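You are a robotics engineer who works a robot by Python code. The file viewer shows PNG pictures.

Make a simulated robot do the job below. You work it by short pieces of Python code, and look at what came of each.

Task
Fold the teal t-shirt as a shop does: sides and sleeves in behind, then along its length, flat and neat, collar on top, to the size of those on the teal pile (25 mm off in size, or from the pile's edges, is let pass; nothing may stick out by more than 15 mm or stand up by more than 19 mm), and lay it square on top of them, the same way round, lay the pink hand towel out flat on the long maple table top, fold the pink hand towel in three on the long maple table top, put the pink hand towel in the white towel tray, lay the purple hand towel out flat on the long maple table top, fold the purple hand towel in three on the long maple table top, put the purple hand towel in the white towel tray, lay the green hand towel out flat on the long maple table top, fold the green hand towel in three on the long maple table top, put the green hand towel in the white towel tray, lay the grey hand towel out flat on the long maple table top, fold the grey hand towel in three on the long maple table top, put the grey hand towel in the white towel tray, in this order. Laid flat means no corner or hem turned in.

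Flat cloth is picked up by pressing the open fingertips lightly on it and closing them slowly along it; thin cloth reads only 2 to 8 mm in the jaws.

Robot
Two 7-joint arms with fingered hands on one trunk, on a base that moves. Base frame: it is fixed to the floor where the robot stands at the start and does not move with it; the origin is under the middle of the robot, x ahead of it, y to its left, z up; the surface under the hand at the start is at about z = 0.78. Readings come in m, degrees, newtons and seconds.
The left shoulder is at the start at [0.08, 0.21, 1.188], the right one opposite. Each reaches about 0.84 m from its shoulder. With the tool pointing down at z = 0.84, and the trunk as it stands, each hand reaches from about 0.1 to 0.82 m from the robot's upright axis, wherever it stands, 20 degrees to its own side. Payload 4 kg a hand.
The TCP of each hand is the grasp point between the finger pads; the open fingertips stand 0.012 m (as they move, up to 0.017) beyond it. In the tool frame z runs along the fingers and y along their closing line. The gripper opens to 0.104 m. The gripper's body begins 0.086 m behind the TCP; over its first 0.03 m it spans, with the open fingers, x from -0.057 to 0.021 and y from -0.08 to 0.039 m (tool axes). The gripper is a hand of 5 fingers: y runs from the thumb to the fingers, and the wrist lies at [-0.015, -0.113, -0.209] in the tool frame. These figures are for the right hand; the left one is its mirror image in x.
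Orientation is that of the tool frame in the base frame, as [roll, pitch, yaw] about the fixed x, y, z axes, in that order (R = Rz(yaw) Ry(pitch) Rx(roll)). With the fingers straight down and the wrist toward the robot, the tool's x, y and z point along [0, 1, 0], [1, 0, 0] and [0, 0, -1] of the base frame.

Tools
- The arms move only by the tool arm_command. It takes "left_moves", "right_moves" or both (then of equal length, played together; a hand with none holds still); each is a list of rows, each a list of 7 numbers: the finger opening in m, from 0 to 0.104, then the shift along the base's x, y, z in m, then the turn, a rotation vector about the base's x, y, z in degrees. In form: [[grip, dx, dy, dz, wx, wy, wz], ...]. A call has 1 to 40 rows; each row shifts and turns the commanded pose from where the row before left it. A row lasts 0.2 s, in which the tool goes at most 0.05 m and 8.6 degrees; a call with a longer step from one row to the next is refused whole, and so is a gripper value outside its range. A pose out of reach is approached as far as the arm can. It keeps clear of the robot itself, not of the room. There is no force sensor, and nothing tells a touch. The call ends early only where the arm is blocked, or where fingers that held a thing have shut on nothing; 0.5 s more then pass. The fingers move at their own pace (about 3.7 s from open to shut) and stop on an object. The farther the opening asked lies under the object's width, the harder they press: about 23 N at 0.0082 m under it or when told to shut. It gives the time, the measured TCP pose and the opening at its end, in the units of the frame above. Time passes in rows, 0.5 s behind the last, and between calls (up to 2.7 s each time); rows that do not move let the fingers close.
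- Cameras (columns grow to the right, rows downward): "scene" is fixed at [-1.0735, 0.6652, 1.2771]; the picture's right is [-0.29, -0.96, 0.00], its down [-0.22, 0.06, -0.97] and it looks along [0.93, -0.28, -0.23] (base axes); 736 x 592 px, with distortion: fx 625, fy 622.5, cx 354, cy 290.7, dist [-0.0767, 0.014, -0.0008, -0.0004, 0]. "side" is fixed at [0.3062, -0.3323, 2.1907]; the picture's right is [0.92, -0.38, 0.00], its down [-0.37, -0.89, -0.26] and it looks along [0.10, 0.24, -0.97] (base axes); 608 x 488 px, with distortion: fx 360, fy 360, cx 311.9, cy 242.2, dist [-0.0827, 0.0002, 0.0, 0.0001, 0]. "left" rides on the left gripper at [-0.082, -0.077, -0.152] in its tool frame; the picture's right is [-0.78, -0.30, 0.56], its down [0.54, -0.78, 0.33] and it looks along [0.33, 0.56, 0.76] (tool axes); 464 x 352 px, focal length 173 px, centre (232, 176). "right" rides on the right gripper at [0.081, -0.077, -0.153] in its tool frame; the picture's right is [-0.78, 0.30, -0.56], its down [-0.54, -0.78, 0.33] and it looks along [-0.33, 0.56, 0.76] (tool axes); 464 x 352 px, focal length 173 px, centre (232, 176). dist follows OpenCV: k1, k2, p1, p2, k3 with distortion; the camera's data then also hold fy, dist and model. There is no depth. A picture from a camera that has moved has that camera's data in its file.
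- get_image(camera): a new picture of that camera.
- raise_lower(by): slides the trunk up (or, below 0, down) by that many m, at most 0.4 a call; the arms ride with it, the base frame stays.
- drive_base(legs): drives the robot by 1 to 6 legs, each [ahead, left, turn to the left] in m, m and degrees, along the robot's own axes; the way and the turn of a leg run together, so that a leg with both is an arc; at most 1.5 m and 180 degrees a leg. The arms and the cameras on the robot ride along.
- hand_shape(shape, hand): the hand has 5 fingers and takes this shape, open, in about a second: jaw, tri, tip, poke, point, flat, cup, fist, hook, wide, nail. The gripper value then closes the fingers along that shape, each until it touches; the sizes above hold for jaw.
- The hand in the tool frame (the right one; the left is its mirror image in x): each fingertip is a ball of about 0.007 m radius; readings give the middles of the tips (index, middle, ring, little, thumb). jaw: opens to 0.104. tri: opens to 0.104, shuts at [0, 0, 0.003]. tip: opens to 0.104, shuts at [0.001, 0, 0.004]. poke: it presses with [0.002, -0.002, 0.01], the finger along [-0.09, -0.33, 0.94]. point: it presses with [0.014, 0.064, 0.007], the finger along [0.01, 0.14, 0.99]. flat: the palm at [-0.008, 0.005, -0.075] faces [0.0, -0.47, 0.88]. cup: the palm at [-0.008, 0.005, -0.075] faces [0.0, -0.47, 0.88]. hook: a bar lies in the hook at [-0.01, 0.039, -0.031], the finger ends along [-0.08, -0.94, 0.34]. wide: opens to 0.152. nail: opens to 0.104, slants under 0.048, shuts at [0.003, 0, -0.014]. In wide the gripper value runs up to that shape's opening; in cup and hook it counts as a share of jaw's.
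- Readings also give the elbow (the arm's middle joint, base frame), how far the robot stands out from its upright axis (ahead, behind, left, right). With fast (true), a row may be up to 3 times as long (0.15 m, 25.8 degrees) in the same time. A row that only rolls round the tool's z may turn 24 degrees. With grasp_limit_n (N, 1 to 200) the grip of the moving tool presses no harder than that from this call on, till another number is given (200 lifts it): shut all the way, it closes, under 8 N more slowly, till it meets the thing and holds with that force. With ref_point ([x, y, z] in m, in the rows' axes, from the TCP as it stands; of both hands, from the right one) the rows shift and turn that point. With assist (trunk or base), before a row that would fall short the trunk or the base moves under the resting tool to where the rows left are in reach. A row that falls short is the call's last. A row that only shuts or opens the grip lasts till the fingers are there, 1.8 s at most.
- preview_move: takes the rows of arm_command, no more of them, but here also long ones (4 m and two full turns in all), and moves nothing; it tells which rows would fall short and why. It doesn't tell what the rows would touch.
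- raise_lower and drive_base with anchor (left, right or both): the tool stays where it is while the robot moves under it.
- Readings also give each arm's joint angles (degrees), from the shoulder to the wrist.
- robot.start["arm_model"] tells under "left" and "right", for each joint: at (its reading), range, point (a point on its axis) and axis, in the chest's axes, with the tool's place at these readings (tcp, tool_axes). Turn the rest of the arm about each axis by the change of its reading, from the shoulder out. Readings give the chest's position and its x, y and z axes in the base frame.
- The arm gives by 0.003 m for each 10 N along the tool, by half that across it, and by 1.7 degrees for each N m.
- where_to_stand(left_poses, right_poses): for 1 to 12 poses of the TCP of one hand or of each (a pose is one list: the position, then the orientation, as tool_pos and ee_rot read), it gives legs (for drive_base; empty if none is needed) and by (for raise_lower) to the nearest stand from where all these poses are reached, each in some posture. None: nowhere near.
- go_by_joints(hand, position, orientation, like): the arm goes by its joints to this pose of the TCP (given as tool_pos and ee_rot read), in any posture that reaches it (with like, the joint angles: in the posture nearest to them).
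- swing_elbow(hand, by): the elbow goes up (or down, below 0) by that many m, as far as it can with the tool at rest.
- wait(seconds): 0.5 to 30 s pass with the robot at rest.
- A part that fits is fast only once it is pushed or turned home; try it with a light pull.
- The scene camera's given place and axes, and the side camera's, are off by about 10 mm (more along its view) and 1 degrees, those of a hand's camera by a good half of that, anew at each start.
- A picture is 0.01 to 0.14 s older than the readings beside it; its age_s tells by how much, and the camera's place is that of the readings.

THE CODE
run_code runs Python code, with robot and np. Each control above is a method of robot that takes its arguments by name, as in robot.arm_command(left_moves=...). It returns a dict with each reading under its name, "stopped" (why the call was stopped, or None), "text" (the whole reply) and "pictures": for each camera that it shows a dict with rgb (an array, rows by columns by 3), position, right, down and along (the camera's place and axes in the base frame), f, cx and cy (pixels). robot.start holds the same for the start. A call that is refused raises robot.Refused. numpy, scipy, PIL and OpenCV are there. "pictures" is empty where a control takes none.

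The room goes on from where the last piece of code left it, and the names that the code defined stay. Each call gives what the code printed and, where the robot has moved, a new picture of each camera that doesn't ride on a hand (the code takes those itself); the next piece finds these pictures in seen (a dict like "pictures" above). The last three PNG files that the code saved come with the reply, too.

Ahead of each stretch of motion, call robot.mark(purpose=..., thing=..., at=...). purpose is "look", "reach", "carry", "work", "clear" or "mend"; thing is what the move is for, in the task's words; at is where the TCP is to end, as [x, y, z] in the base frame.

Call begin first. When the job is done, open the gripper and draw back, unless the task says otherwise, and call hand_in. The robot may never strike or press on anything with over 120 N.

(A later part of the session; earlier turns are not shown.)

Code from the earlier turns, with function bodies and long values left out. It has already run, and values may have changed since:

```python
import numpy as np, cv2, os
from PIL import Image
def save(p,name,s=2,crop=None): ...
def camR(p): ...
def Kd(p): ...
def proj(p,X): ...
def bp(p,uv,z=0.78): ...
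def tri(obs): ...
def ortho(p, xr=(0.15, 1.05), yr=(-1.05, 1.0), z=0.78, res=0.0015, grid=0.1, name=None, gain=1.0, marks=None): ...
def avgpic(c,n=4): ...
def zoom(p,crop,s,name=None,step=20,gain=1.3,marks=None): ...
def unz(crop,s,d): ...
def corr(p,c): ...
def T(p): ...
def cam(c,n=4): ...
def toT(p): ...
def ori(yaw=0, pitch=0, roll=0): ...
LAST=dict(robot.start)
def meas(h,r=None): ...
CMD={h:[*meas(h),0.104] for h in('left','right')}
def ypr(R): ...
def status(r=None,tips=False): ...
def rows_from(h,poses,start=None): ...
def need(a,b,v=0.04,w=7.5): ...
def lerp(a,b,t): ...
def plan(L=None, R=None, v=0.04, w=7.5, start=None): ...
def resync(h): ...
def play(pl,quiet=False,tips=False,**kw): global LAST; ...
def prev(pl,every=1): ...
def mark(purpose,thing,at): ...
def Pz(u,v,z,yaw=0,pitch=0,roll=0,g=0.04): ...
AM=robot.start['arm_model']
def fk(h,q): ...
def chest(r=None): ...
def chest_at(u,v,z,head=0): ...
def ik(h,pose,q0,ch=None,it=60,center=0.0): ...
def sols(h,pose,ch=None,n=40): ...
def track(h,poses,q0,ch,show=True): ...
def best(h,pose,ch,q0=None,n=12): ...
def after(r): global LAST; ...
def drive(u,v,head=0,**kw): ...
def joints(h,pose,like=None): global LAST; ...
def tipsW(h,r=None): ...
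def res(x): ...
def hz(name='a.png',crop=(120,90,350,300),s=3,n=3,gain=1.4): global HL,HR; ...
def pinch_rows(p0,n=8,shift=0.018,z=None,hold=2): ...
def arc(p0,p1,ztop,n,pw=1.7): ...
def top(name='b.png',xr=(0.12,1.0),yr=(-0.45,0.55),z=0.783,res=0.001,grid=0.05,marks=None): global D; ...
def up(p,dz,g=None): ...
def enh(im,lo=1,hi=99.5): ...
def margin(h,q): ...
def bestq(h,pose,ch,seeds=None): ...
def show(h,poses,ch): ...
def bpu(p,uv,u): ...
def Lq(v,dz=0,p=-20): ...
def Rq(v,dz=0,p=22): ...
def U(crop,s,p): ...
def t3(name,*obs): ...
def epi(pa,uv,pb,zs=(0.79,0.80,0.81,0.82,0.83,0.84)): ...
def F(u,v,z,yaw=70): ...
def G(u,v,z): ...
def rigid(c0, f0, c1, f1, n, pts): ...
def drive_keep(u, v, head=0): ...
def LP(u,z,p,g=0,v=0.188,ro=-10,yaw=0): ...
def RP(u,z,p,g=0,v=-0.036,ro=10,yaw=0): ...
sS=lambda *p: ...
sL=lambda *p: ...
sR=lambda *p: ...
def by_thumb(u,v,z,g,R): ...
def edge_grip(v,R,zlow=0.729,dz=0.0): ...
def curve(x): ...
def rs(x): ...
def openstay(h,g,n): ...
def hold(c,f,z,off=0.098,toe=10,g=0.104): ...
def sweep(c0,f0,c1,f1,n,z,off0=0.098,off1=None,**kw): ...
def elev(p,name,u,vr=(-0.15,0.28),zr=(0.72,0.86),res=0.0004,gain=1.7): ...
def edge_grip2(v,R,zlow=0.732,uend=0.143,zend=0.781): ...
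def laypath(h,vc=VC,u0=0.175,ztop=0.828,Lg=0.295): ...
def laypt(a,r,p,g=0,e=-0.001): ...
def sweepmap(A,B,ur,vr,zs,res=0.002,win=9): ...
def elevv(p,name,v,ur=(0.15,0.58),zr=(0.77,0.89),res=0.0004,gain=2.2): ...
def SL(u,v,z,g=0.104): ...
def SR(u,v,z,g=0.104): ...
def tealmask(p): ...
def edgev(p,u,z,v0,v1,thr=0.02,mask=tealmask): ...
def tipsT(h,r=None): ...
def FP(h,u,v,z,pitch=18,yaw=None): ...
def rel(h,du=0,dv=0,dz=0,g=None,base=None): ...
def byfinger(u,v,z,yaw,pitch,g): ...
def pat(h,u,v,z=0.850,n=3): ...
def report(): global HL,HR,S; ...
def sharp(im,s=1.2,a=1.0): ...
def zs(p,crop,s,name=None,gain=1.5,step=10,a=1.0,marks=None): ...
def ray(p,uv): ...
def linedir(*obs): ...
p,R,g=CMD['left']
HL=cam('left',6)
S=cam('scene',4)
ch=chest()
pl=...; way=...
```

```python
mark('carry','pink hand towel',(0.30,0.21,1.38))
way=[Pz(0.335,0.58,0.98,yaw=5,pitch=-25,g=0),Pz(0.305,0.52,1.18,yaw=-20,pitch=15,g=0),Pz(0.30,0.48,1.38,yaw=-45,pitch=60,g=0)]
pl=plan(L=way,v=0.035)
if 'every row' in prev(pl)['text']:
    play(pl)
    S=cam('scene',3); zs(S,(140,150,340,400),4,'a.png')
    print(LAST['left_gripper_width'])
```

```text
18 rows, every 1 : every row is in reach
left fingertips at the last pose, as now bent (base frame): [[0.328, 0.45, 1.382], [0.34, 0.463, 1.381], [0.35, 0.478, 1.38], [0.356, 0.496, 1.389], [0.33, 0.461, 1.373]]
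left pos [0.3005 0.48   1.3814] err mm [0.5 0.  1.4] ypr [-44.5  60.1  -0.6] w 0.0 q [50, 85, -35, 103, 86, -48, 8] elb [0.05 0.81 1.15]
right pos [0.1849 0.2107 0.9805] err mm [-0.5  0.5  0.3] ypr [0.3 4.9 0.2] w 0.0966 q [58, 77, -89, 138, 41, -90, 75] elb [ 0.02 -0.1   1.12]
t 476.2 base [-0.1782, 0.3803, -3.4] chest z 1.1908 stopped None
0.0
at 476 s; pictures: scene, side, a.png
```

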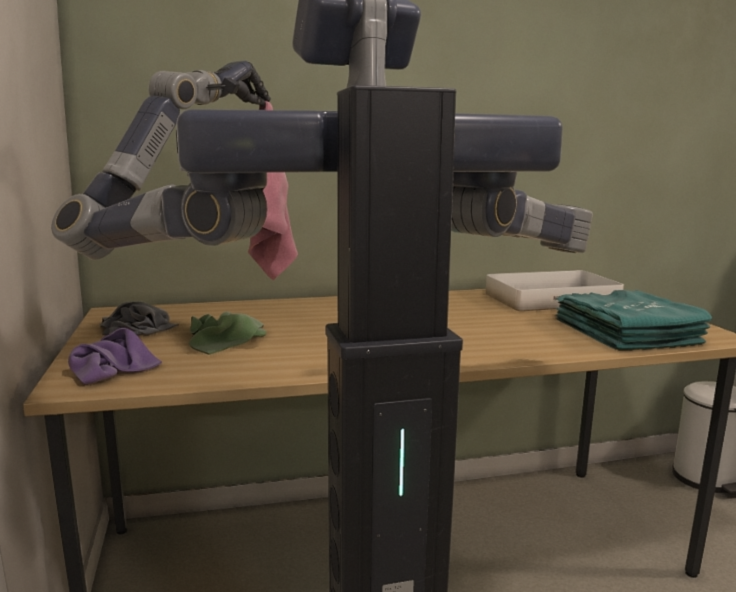

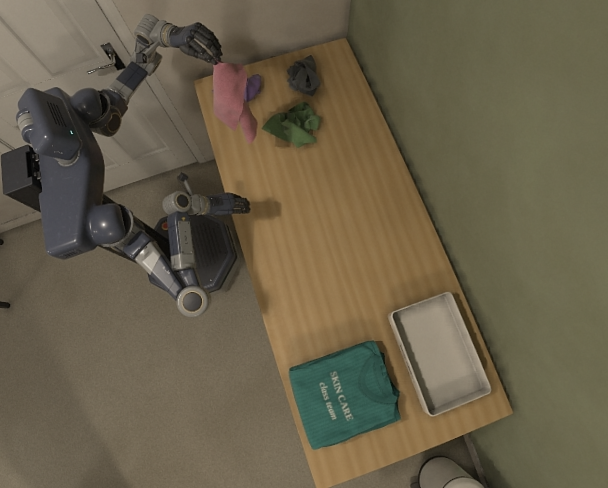

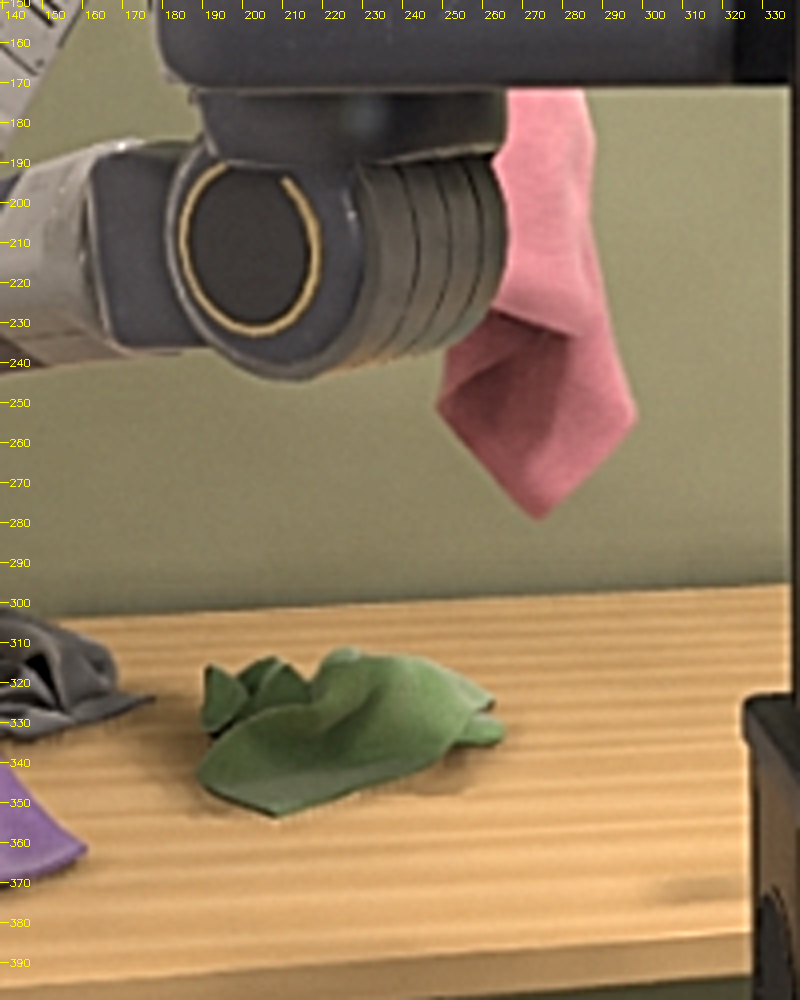

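```python
HL=cam('left',4);HR=cam('right',4);D=cam('side',4);S=cam('scene',4)
Image.fromarray(np.hstack([zoom(HL,(0,0,464,352),1.5,step=50),zoom(HR,(0,0,464,352),1.5,step=50)])).save('a.png')
zs(D,(195,45,285,150),9,'b.png',gain=1.4)
zs(S,(225,85,315,290),5,'c.png',gain=1.4)
for uv in[(274.5,279),(298.5,253),(248.5,251),(269,103)]: print(np.round(bpu(S,uv,0.30),3))
```

```text
[[0.3   0.463 0.98 ]]
[[0.3   0.407 1.038]]
[[0.3   0.52  1.047]]
[[0.3   0.466 1.37 ]]
at 479 s; pictures: a.png, b.png, c.png
```

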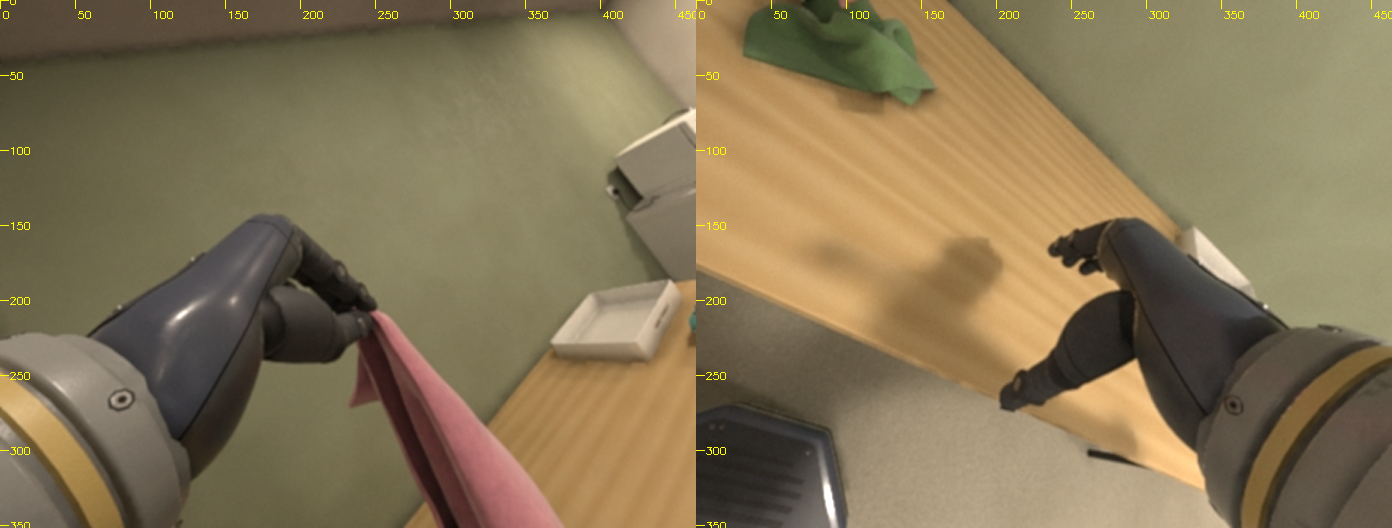

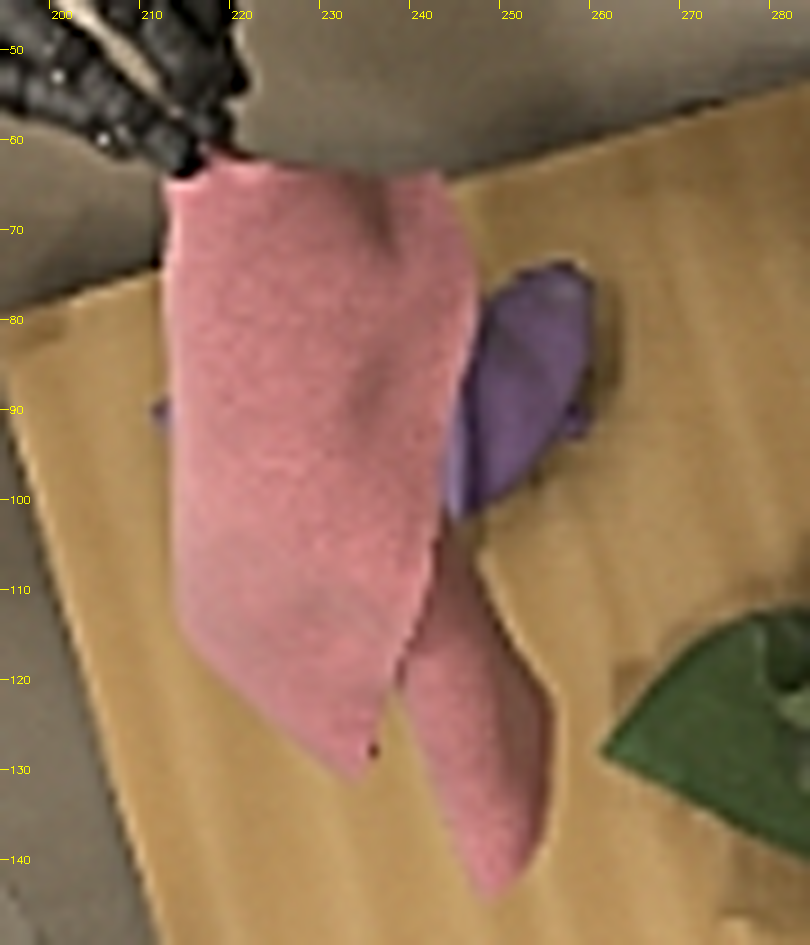

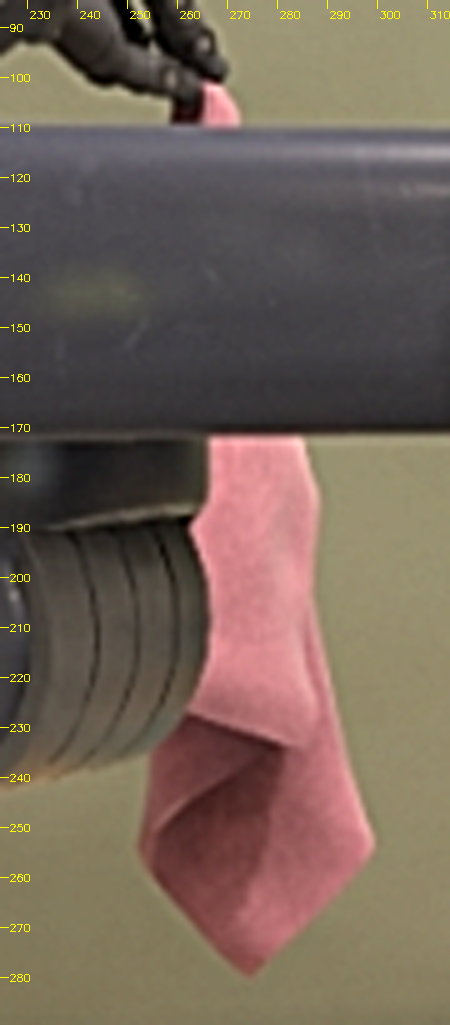

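```python
HL=cam('left',8)
zs(HL,(200,185,400,352),6,'a.png',gain=1.7,a=1.2)
t3('flap',(HL,(233,271)),(D,(243.5,64)))
t3('bottom',(S,(274.5,279.5)),(D,(249,144.5)))
t3('right',(S,(299,253)),(D,(256,125)))
t3('right',(S,(299,253)),(D,(254,138)))
t3('near',(S,(286,233.5)),(D,(234,131)))
t3('near2',(S,(262,227)),(D,(215,115)))
print(proj(toT(D),CMD['left'][0]))
```

```text
flap [0.381 0.505 1.309] [[-0.4, -0.1], [-0.0, 0.2]]
bottom [0.322 0.453 0.969] [[3.5, 2.1], [-0.3, -2.5]]
right [0.36  0.425 1.047] [[-11.5, -7.5], [1.0, 9.2]]
right [0.343 0.409 1.036] [[-3.6, -2.2], [0.3, 2.8]]
near [0.285 0.437 1.087] [[-0.5, -0.3], [0.1, 0.4]]
near2 [0.239 0.498 1.112] [[-2.7, -1.9], [0.4, 2.1]]
[[213.74419656  60.8390764 ]]
at 482 s; pictures: a.png
```

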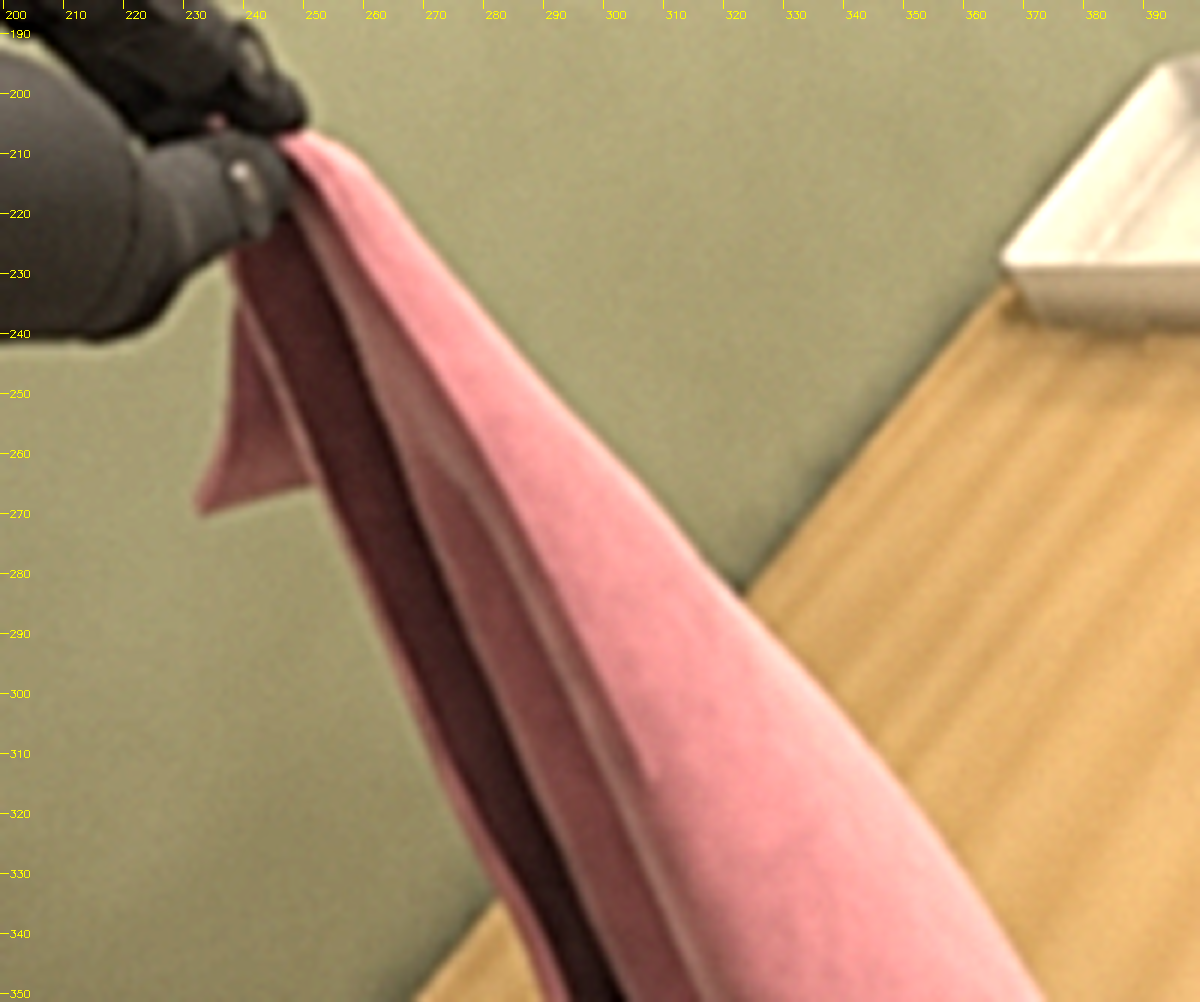

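```python
B=np.array([0.285,0.437,1.087])
ch=chest()
for yw in(0,15,30):
  for ro in(60,75,90,105):
    R=ori(yw,0,ro)
    way=[(B-R[:,2]*0.12,R,0.06),(B+R[:,2]*0.02,R,0.06)]
    pl=plan(R=way)
    w,qs=track('right',pl['right'],LAST['right_joint angles'],ch,show=False)
    q,e,pts=ik('right',way[-1],qs[-1],ch)
    print('R',yw,ro,round(w),np.round(qs[-1]),np.round(pts[3],2),np.round(pts[5],2))
```

```text
R 0 60 12 [ 31.  60. -72. 109.  42. -52.  93.] [0.09 0.01 1.03] [0.17 0.27 1.17]
R 0 75 12 [ 33.  43. -68. 109.  42. -41.  84.] [0.03 0.03 0.97] [0.17 0.25 1.12]
R 0 90 11 [ 33.  29. -64. 106.  53. -28.  69.] [-0.02  0.06  0.92] [0.17 0.25 1.07]
R 0 105 11 [ 33.  22. -64. 100.  87. -16.  37.] [-0.05  0.09  0.91] [0.17 0.26 1.02]
R 15 60 13 [ 32.  62. -69. 100.  72. -47.  63.] [0.09 0.   1.04] [0.22 0.24 1.17]
R 15 75 13 [ 33.  48. -64.  98.  79. -42.  52.] [0.05 0.02 0.98] [0.22 0.23 1.12]
R 15 90 12 [ 29.  34. -55.  95.  89. -41.  38.] [0.01 0.07 0.94] [0.22 0.22 1.07]
R 15 105 12 [ 18.  23. -40.  91. 102. -41.  24.] [-0.03  0.11  0.91] [0.22 0.23 1.02]
R 30 60 15 [ 26.  59. -58.  88.  91. -59.  35.] [0.1  0.03 1.03] [0.27 0.23 1.17]
R 30 75 14 [ 23.  48. -49.  85.  95. -60.  30.] [0.07 0.06 0.98] [0.28 0.22 1.12]
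R 30 90 13 [ 16.  37. -36.  82. 100. -62.  25.] [0.04 0.1  0.94] [0.28 0.22 1.07]
R 30 105 13 [  5.  30. -21.  79. 106. -63.  22.] [0.01 0.14 0.92] [0.28 0.23 1.02]
at 482 s; pictures: none, as the robot has not moved
```

```python
mark('reach','pink hand towel',tuple(B))
R=ori(20,0,85)
pl=plan(R=[(B-R[:,2]*0.10,R,0.05)])
if 'every row' in prev(pl)['text']:
    play(pl)
    HR=cam('right',5);S=cam('scene',4);D=cam('side',4)
    zoom(HR,(0,0,464,352),2.2,'a.png',step=20,gain=1.5,marks=proj(toT(HR),[B,[0.239,0.498,1.112],[0.381,0.505,1.309]]))
    zs(S,(235,170,335,290),7,'b.png',gain=1.4)
    zs(D,(195,45,285,170),7,'c.png',gain=1.4)
```

```text
12 rows, every 1 : every row is in reach
right fingertips at the last pose, as now bent (base frame): [[0.394, 0.343, 1.102], [0.395, 0.343, 1.085], [0.398, 0.338, 1.068], [0.401, 0.317, 1.055], [0.281, 0.308, 1.096]]
left pos [0.3004 0.4808 1.3817] err mm [0.4 0.8 1.7] ypr [-44.4  60.   -0.6] w 0.0 q [51, 85, -36, 103, 87, -47, 8] elb [0.05 0.82 1.15]
right pos [0.3186 0.3438 1.0957] err mm [-0.4  0.4 -0. ] ypr [19.8 -0.  85.1] w 0.0473 q [43, 48, -57, 84, 113, -57, 24] elb [ 0.03 -0.    0.98]
t 485.1 base [-0.1782, 0.3803, -3.4] chest z 1.191 stopped None
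at 485 s; pictures: scene, side, a.png, b.png, c.png
```

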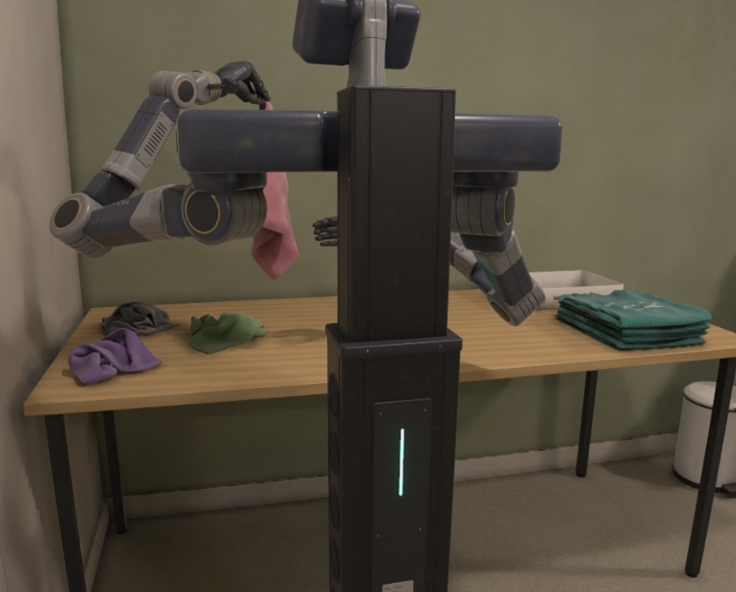

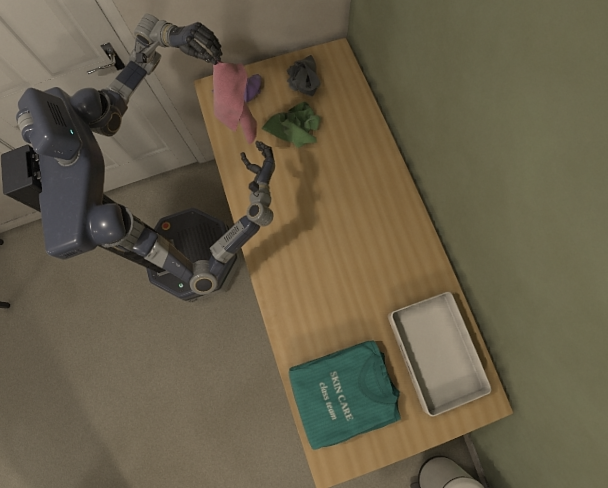

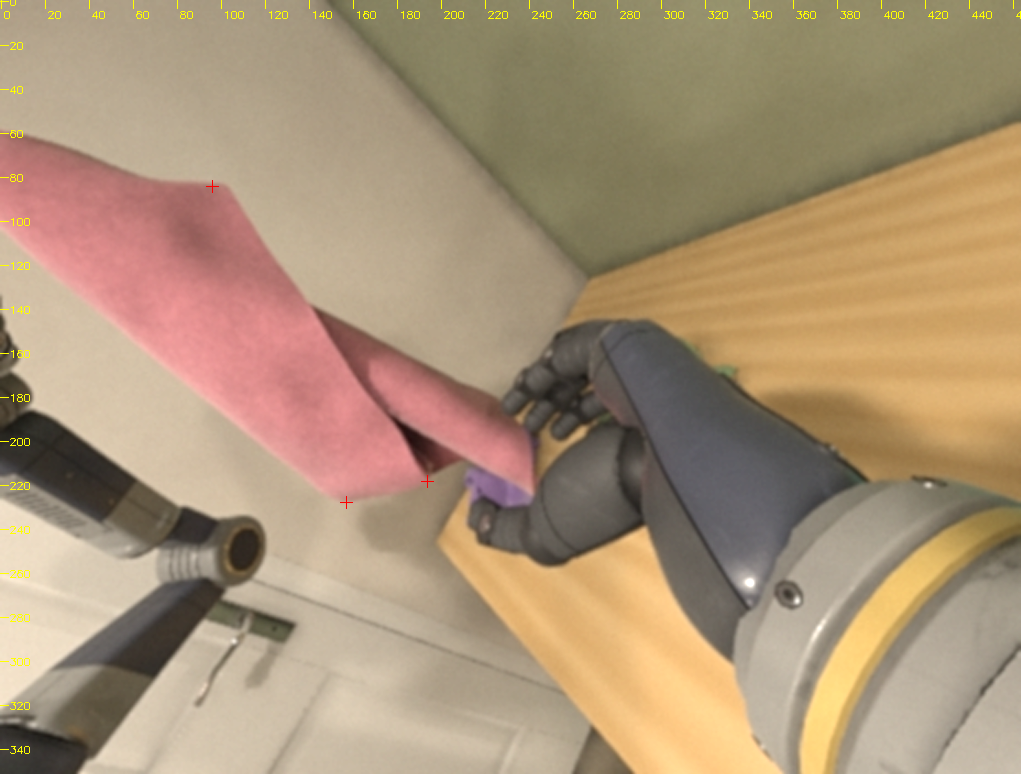

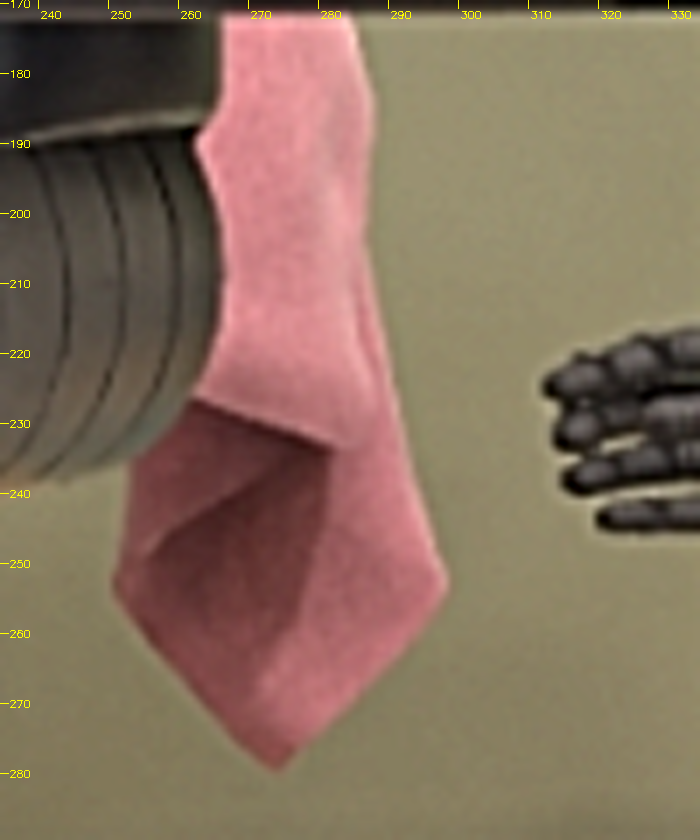

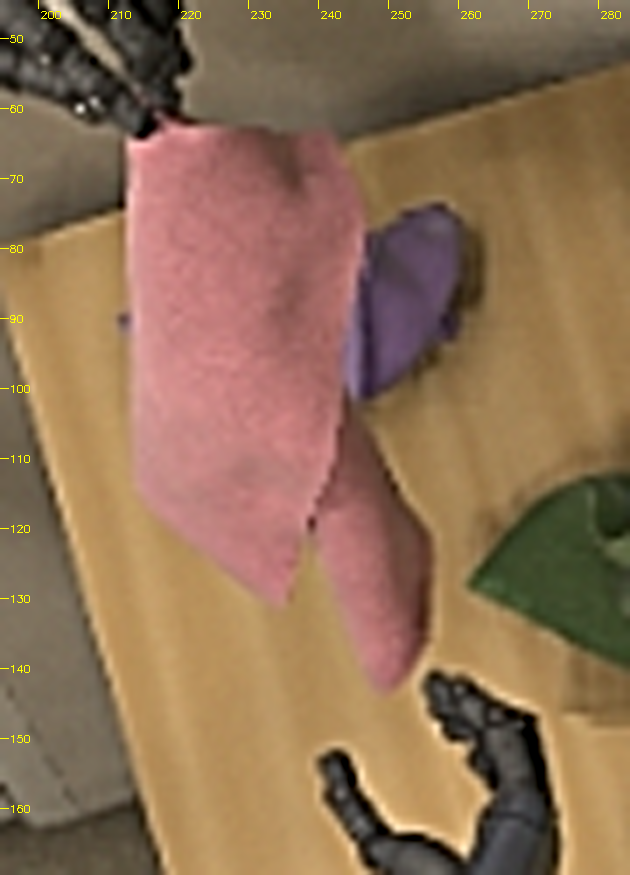

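```python
B=t3('B',(S,(286.5,234)),(D,(234.5,131)),(HR,(194.5,217.5)))
t3('right',(S,(298.7,252.5)),(D,(249.5,143.5)),(HR,(242,226)))
t3('bottom',(S,(274,279.7)),(HR,(242,226)))
t3('near2',(D,(214,114.5)),(HR,(154,225)))
eL=linedir((S,(286.5,234),(262,226.5)),(D,(234.5,131),(220,120.5)),(HR,(194.5,217.5),(172,223.5)))
eS=linedir((D,(234.5,131),(239,118)),(HR,(194.5,217.5),(176,187)))
eL*=np.sign(eL[1]); eS*=np.sign(eS[2]); print(eL,eS,np.degrees(np.arccos(eL@eS)),np.cross(eL,eS))
zs(HR,(150,150,270,250),8,'a.png',gain=1.6)
```

```text
B [0.287 0.437 1.086] [[-0.7, -0.6], [0.0, 0.5], [0.4, 0.1]]
right [0.318 0.403 1.033] [[0.5, 1.6], [-1.3, 1.1], [-1.3, -5.8]]
bottom [0.315 0.465 0.977] [[-0.8, -1.0], [1.1, 1.0]]
near2 [0.238 0.507 1.117] [[0.3, -0.2], [-0.4, 0.6]]
[-0.5912723   0.74172092  0.3166183 ] [0.44283728 0.04467901 0.8954881 ] 86.8569041946513 [ 0.65005606  0.66968769 -0.35487913]
at 485 s; pictures: a.png
```

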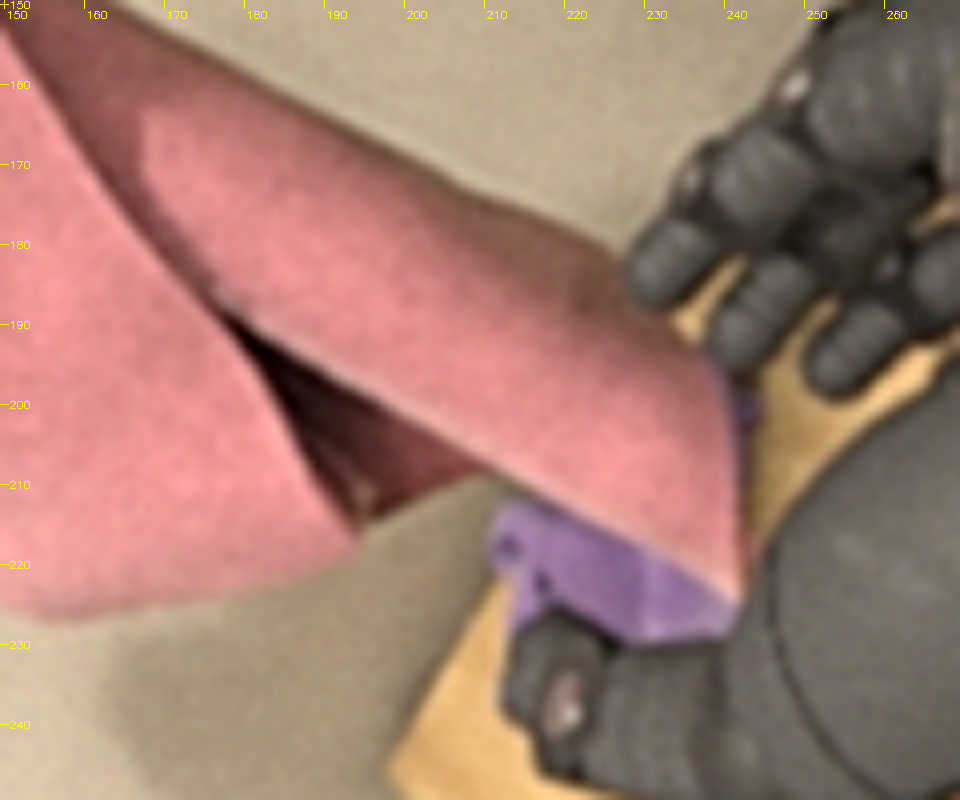

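```python
def by_fing(p,g,R):   # pose from the point midway between index and middle tips
    return (np.array(p,float)-R@np.array([0,(g/2+0.007),0.004]),R,g)
R=ori(15,0,88)
way=[by_fing((0.313,0.405,1.094),0.045,R),by_fing((0.308,0.44,1.097),0.045,R),by_fing((0.297,0.462,1.104),0.04,ori(22,0,88))]
play(plan(R=way,v=[0.025,0.015,0.012]))
HR=cam('right',5);S=cam('scene',4);D=cam('side',4)
zs(HR,(160,150,280,260),8,'a.png',gain=1.6)
zs(S,(235,170,335,290),7,'b.png',gain=1.4)
zs(D,(205,90,275,160),11,'c.png',gain=1.4)
print(np.round(tipsT('right'),3))
```

```text
left pos [0.3009 0.4813 1.3815] err mm [0.9 1.3 1.5] ypr [-44.2  60.1  -0.8] w 0.0 q [51, 85, -36, 103, 87, -47, 8] elb [0.05 0.82 1.15]
right pos [0.2731 0.4491 1.1044] err mm [-0.4  1.   0.3] ypr [22.  -0.  87.8] w 0.0403 q [34, 46, -63, 93, 105, -42, 34] elb [0.04 0.03 0.98]
t 488.0 base [-0.1782, 0.3803, -3.4] chest z 1.1899 stopped None
[[0.297 0.463 1.111]
 [0.298 0.462 1.093]
 [0.298 0.458 1.078]
 [0.305 0.448 1.062]
 [0.247 0.441 1.104]]
at 488 s; pictures: scene, side, a.png, b.png, c.png
```

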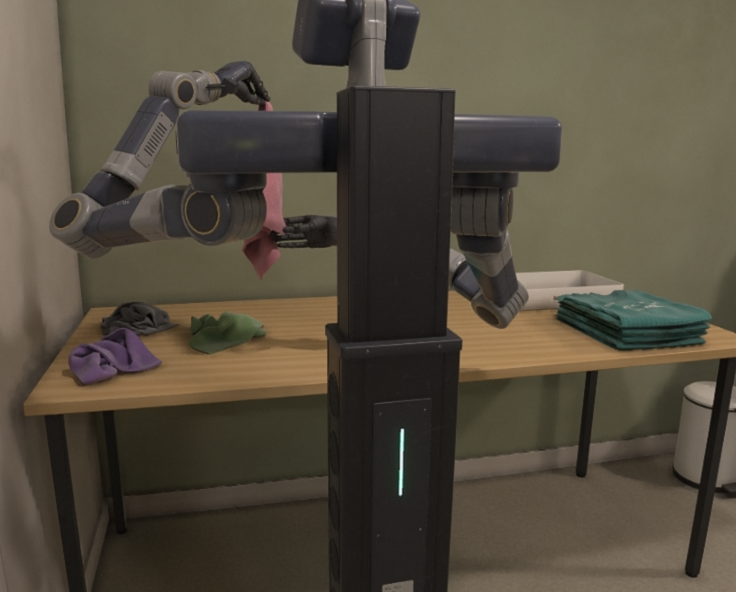

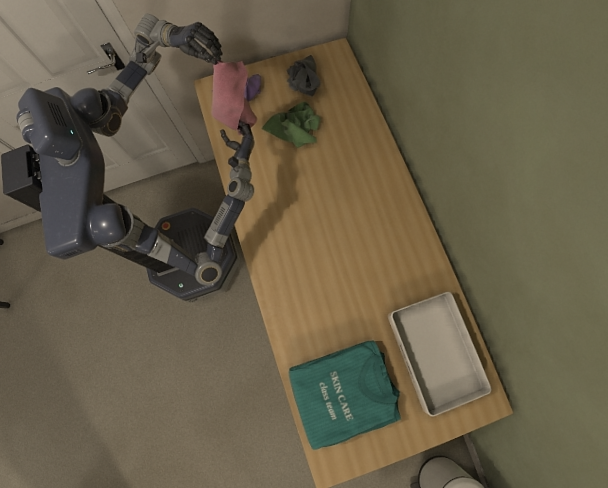

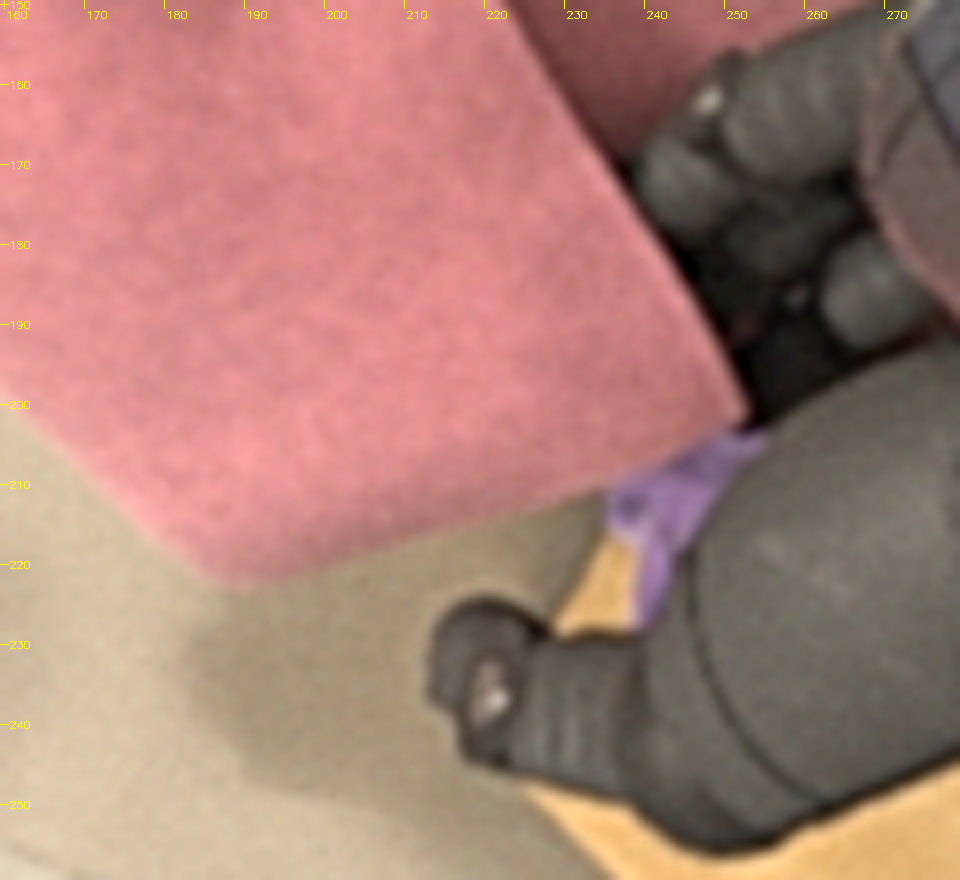

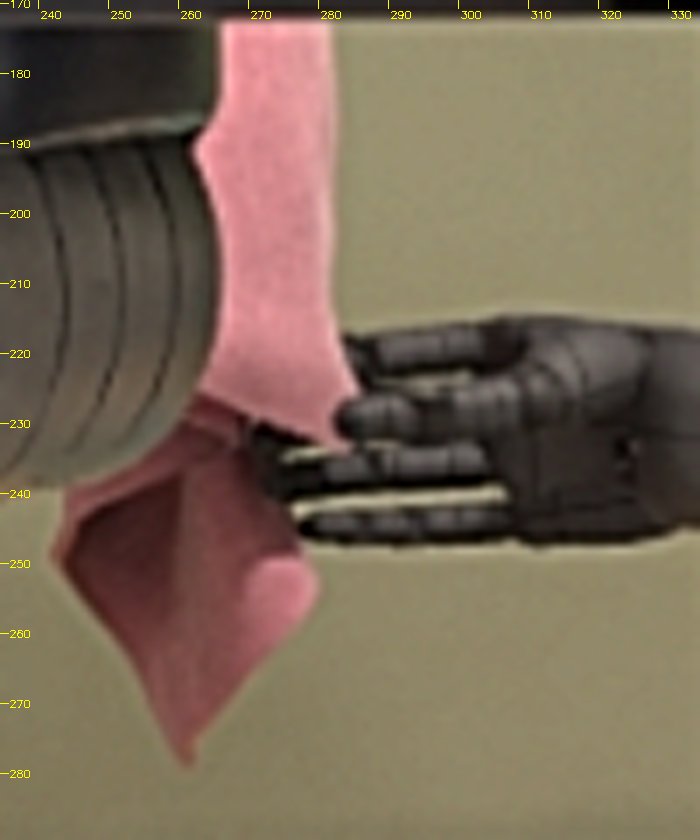

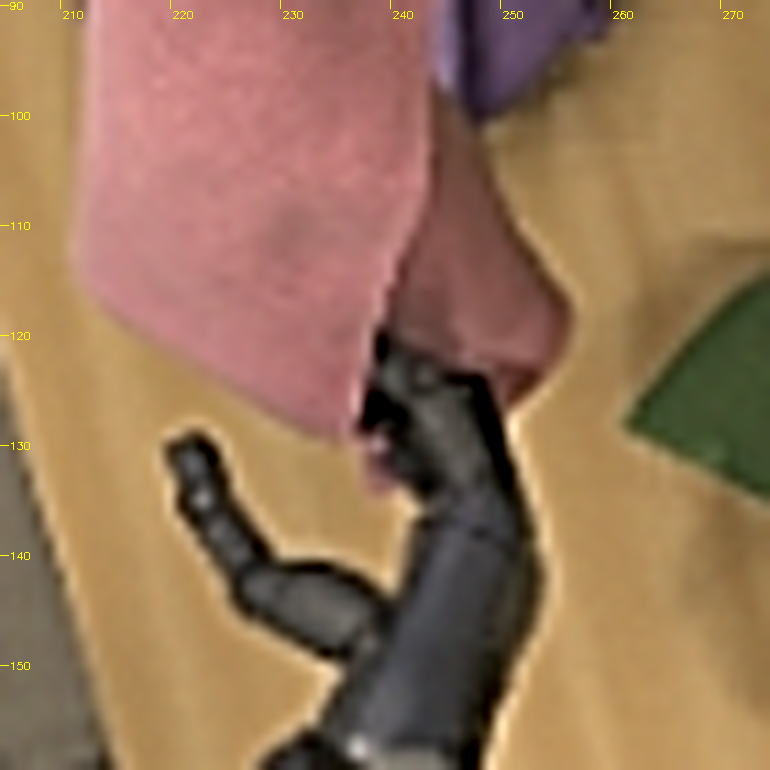

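```python
R=ori(24,0,88)
pl=plan(R=[(np.array([0.271,0.455,1.109]),R,0.035)],v=0.008)
p0=np.array([0.271,0.455,1.109]);p1=np.array([0.277,0.459,1.109])
pl['right']+=[(p0+(p1-p0)*(i+1)/7,R,max(0,0.035-0.005*(i+1))) for i in range(7)]
pl['right']+=[pl['right'][-1]]*3
play(pl)
HR=cam('right',5);S=cam('scene',4)
zs(HR,(160,150,280,260),8,'a.png',gain=1.6)
zs(S,(235,190,325,270),9,'b.png',gain=1.4)
```

```text
left pos [0.301  0.4814 1.3815] err mm [1.  1.4 1.5] ypr [-44.2  60.   -0.8] w 0.0 q [51, 85, -36, 103, 87, -47, 8] elb [0.05 0.82 1.15]
right pos [0.2771 0.4596 1.1092] err mm [0.1 0.6 0.2] ypr [23.9 -0.1 87.8] w 0.0 q [31, 48, -62, 90, 107, -43, 33] elb [0.05 0.03 0.98]
t 492.7 base [-0.1782, 0.3803, -3.4] chest z 1.1899 stopped None
at 493 s; pictures: scene, side, a.png, b.png
```

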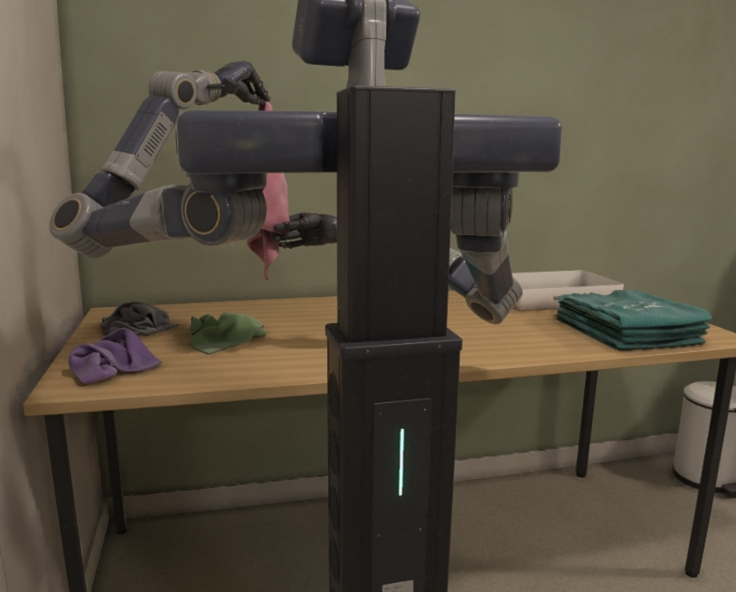

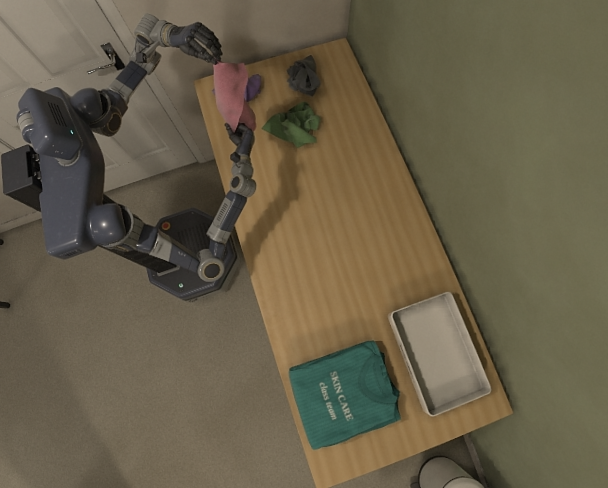

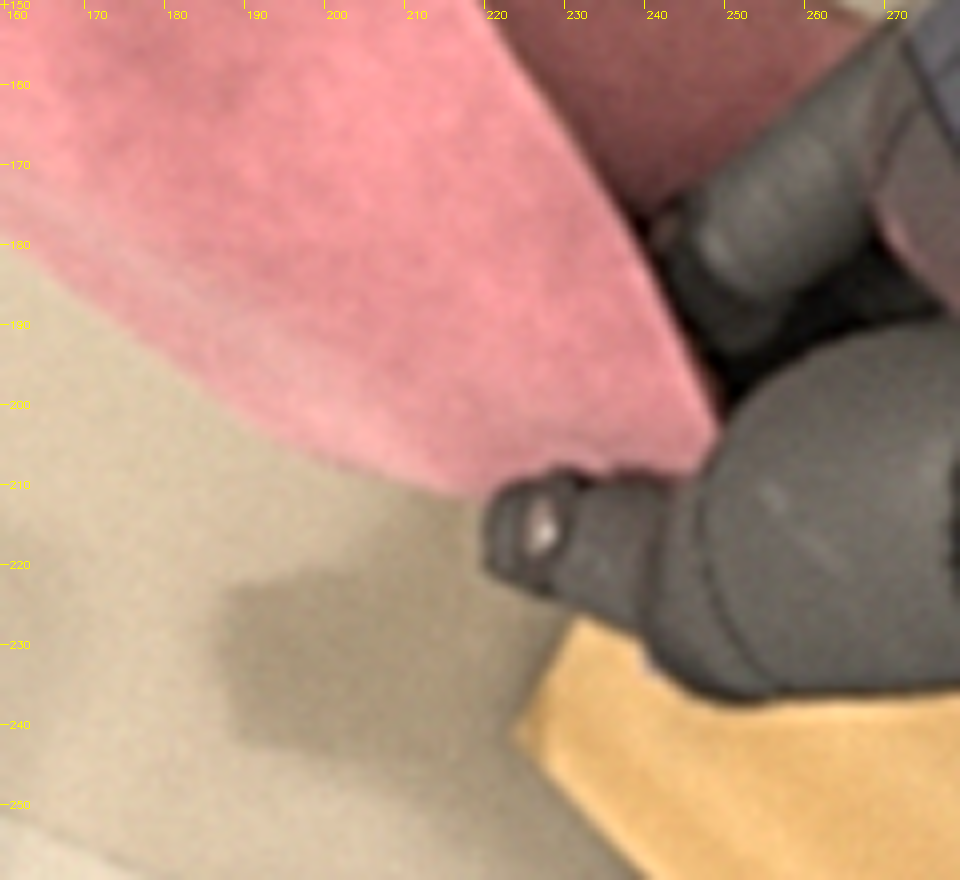

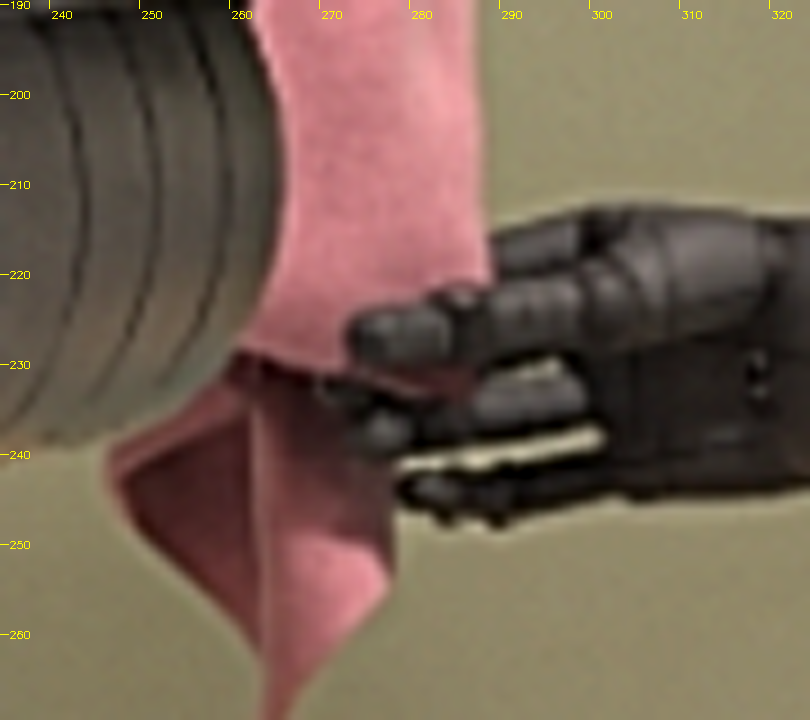

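```python
L=[Pz(0.295,0.56,1.28,yaw=-40,pitch=45,roll=-20,g=0),Pz(0.29,0.51,1.13,yaw=-25,pitch=15,roll=-65,g=0)]
Rr=[Pz(0.28,0.33,1.19,yaw=20,pitch=15,roll=55,g=0),Pz(0.28,0.33,1.30,yaw=15,pitch=45,roll=15,g=0)]
pl=plan(L,Rr,v=0.035)
print([round(float(np.linalg.norm(a[0]-b[0])),3) for a,b in zip(pl['left'],pl['right'])])
pl2=plan([up(L[-1],0,0.02),Pz(0.295,0.53,1.125,yaw=-25,pitch=15,roll=-65,g=0.05),Pz(0.31,0.58,1.06,yaw=-15,pitch=0,roll=-88,g=0.05)],[None]*3,v=[0.04,0.007,0.03],start={'left':L[-1],'right':Rr[-1]})
for h in pl:
    pl[h]+=[pl2[h][0]]*2+pl2[h]
    w,qs=track(h,pl[h],LAST[h+'_joint angles'],chest(),show=False); print(h,round(w),np.round(qs[-1]))
r=prev(pl)
```

```text
[0.244, 0.225, 0.219, 0.227, 0.247, 0.229, 0.217, 0.21, 0.21, 0.217, 0.23, 0.248]
left 30 [ 54.  43. -39.  70. 114. -85.  13.]
right 29 [ 37.  91. -45. 118.  49. -75.  58.]
23 rows, every 1 : every row is in reach
left fingertips at the last pose, as now bent (base frame): [[0.348, 0.553, 1.069], [0.347, 0.554, 1.051], [0.345, 0.56, 1.034], [0.352, 0.571, 1.019], [0.34, 0.558, 1.06]]
right fingertips at the last pose, as now bent (base frame): [[0.305, 0.319, 1.301], [0.31, 0.302, 1.297], [0.311, 0.288, 1.295], [0.308, 0.269, 1.302], [0.297, 0.311, 1.292]]
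at 495 s; pictures: scene, side
```

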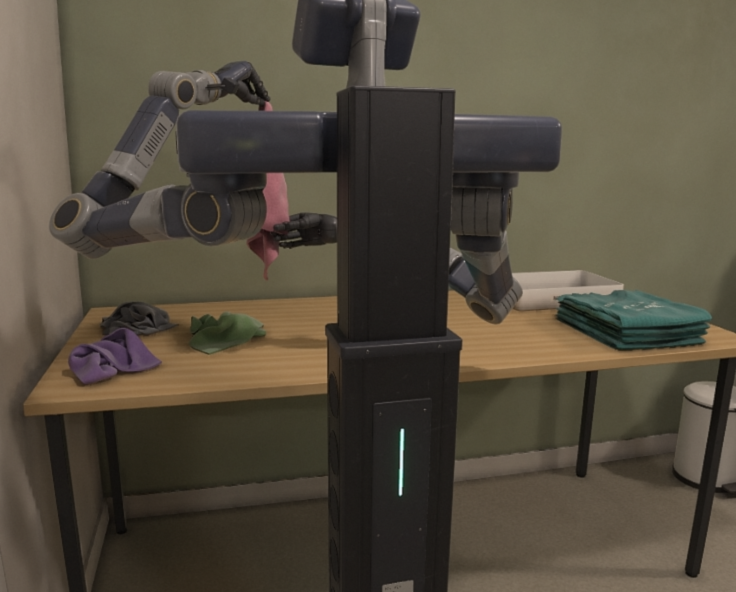

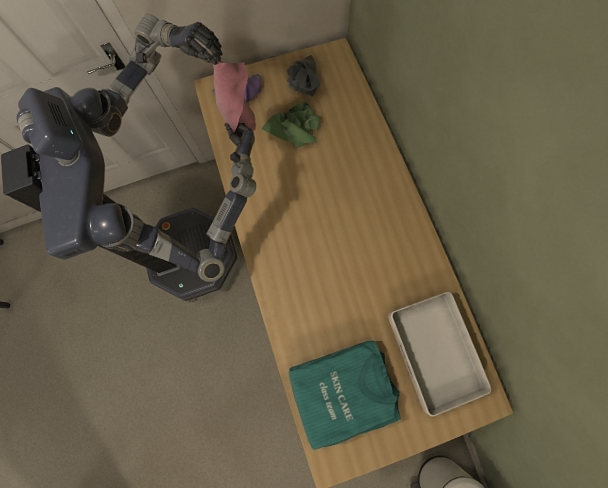

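```python
mark('carry','pink hand towel',(0.28,0.33,1.30))
play(plan(L,Rr,v=0.035))
HL=cam('left',3);HR=cam('right',3);D=cam('side',3);S=cam('scene',3)
Image.fromarray(np.hstack([zoom(HL,(0,0,464,352),1.5,step=50),zoom(HR,(0,0,464,352),1.5,step=50)])).save('a.png')
zs(D,(185,65,305,200),7,'b.png',gain=1.4)
```

```text
left pos [0.2904 0.5101 1.1311] err mm [0.4 0.1 1.1] ypr [-25.1  15.1 -65.2] w 0.0 q [53, 56, -48, 85, 115, -75, 7] elb [0.   0.78 1.01]
right pos [0.2801 0.3309 1.3002] err mm [0.1 0.9 0.2] ypr [14.6 45.  15.4] w 0.0 q [46, 101, -51, 119, 54, -65, 67] elb [ 0.07 -0.07  1.23]
t 497.8 base [-0.1782, 0.3804, -3.4] chest z 1.1899 stopped None
at 498 s; pictures: scene, side, a.png, b.png
```

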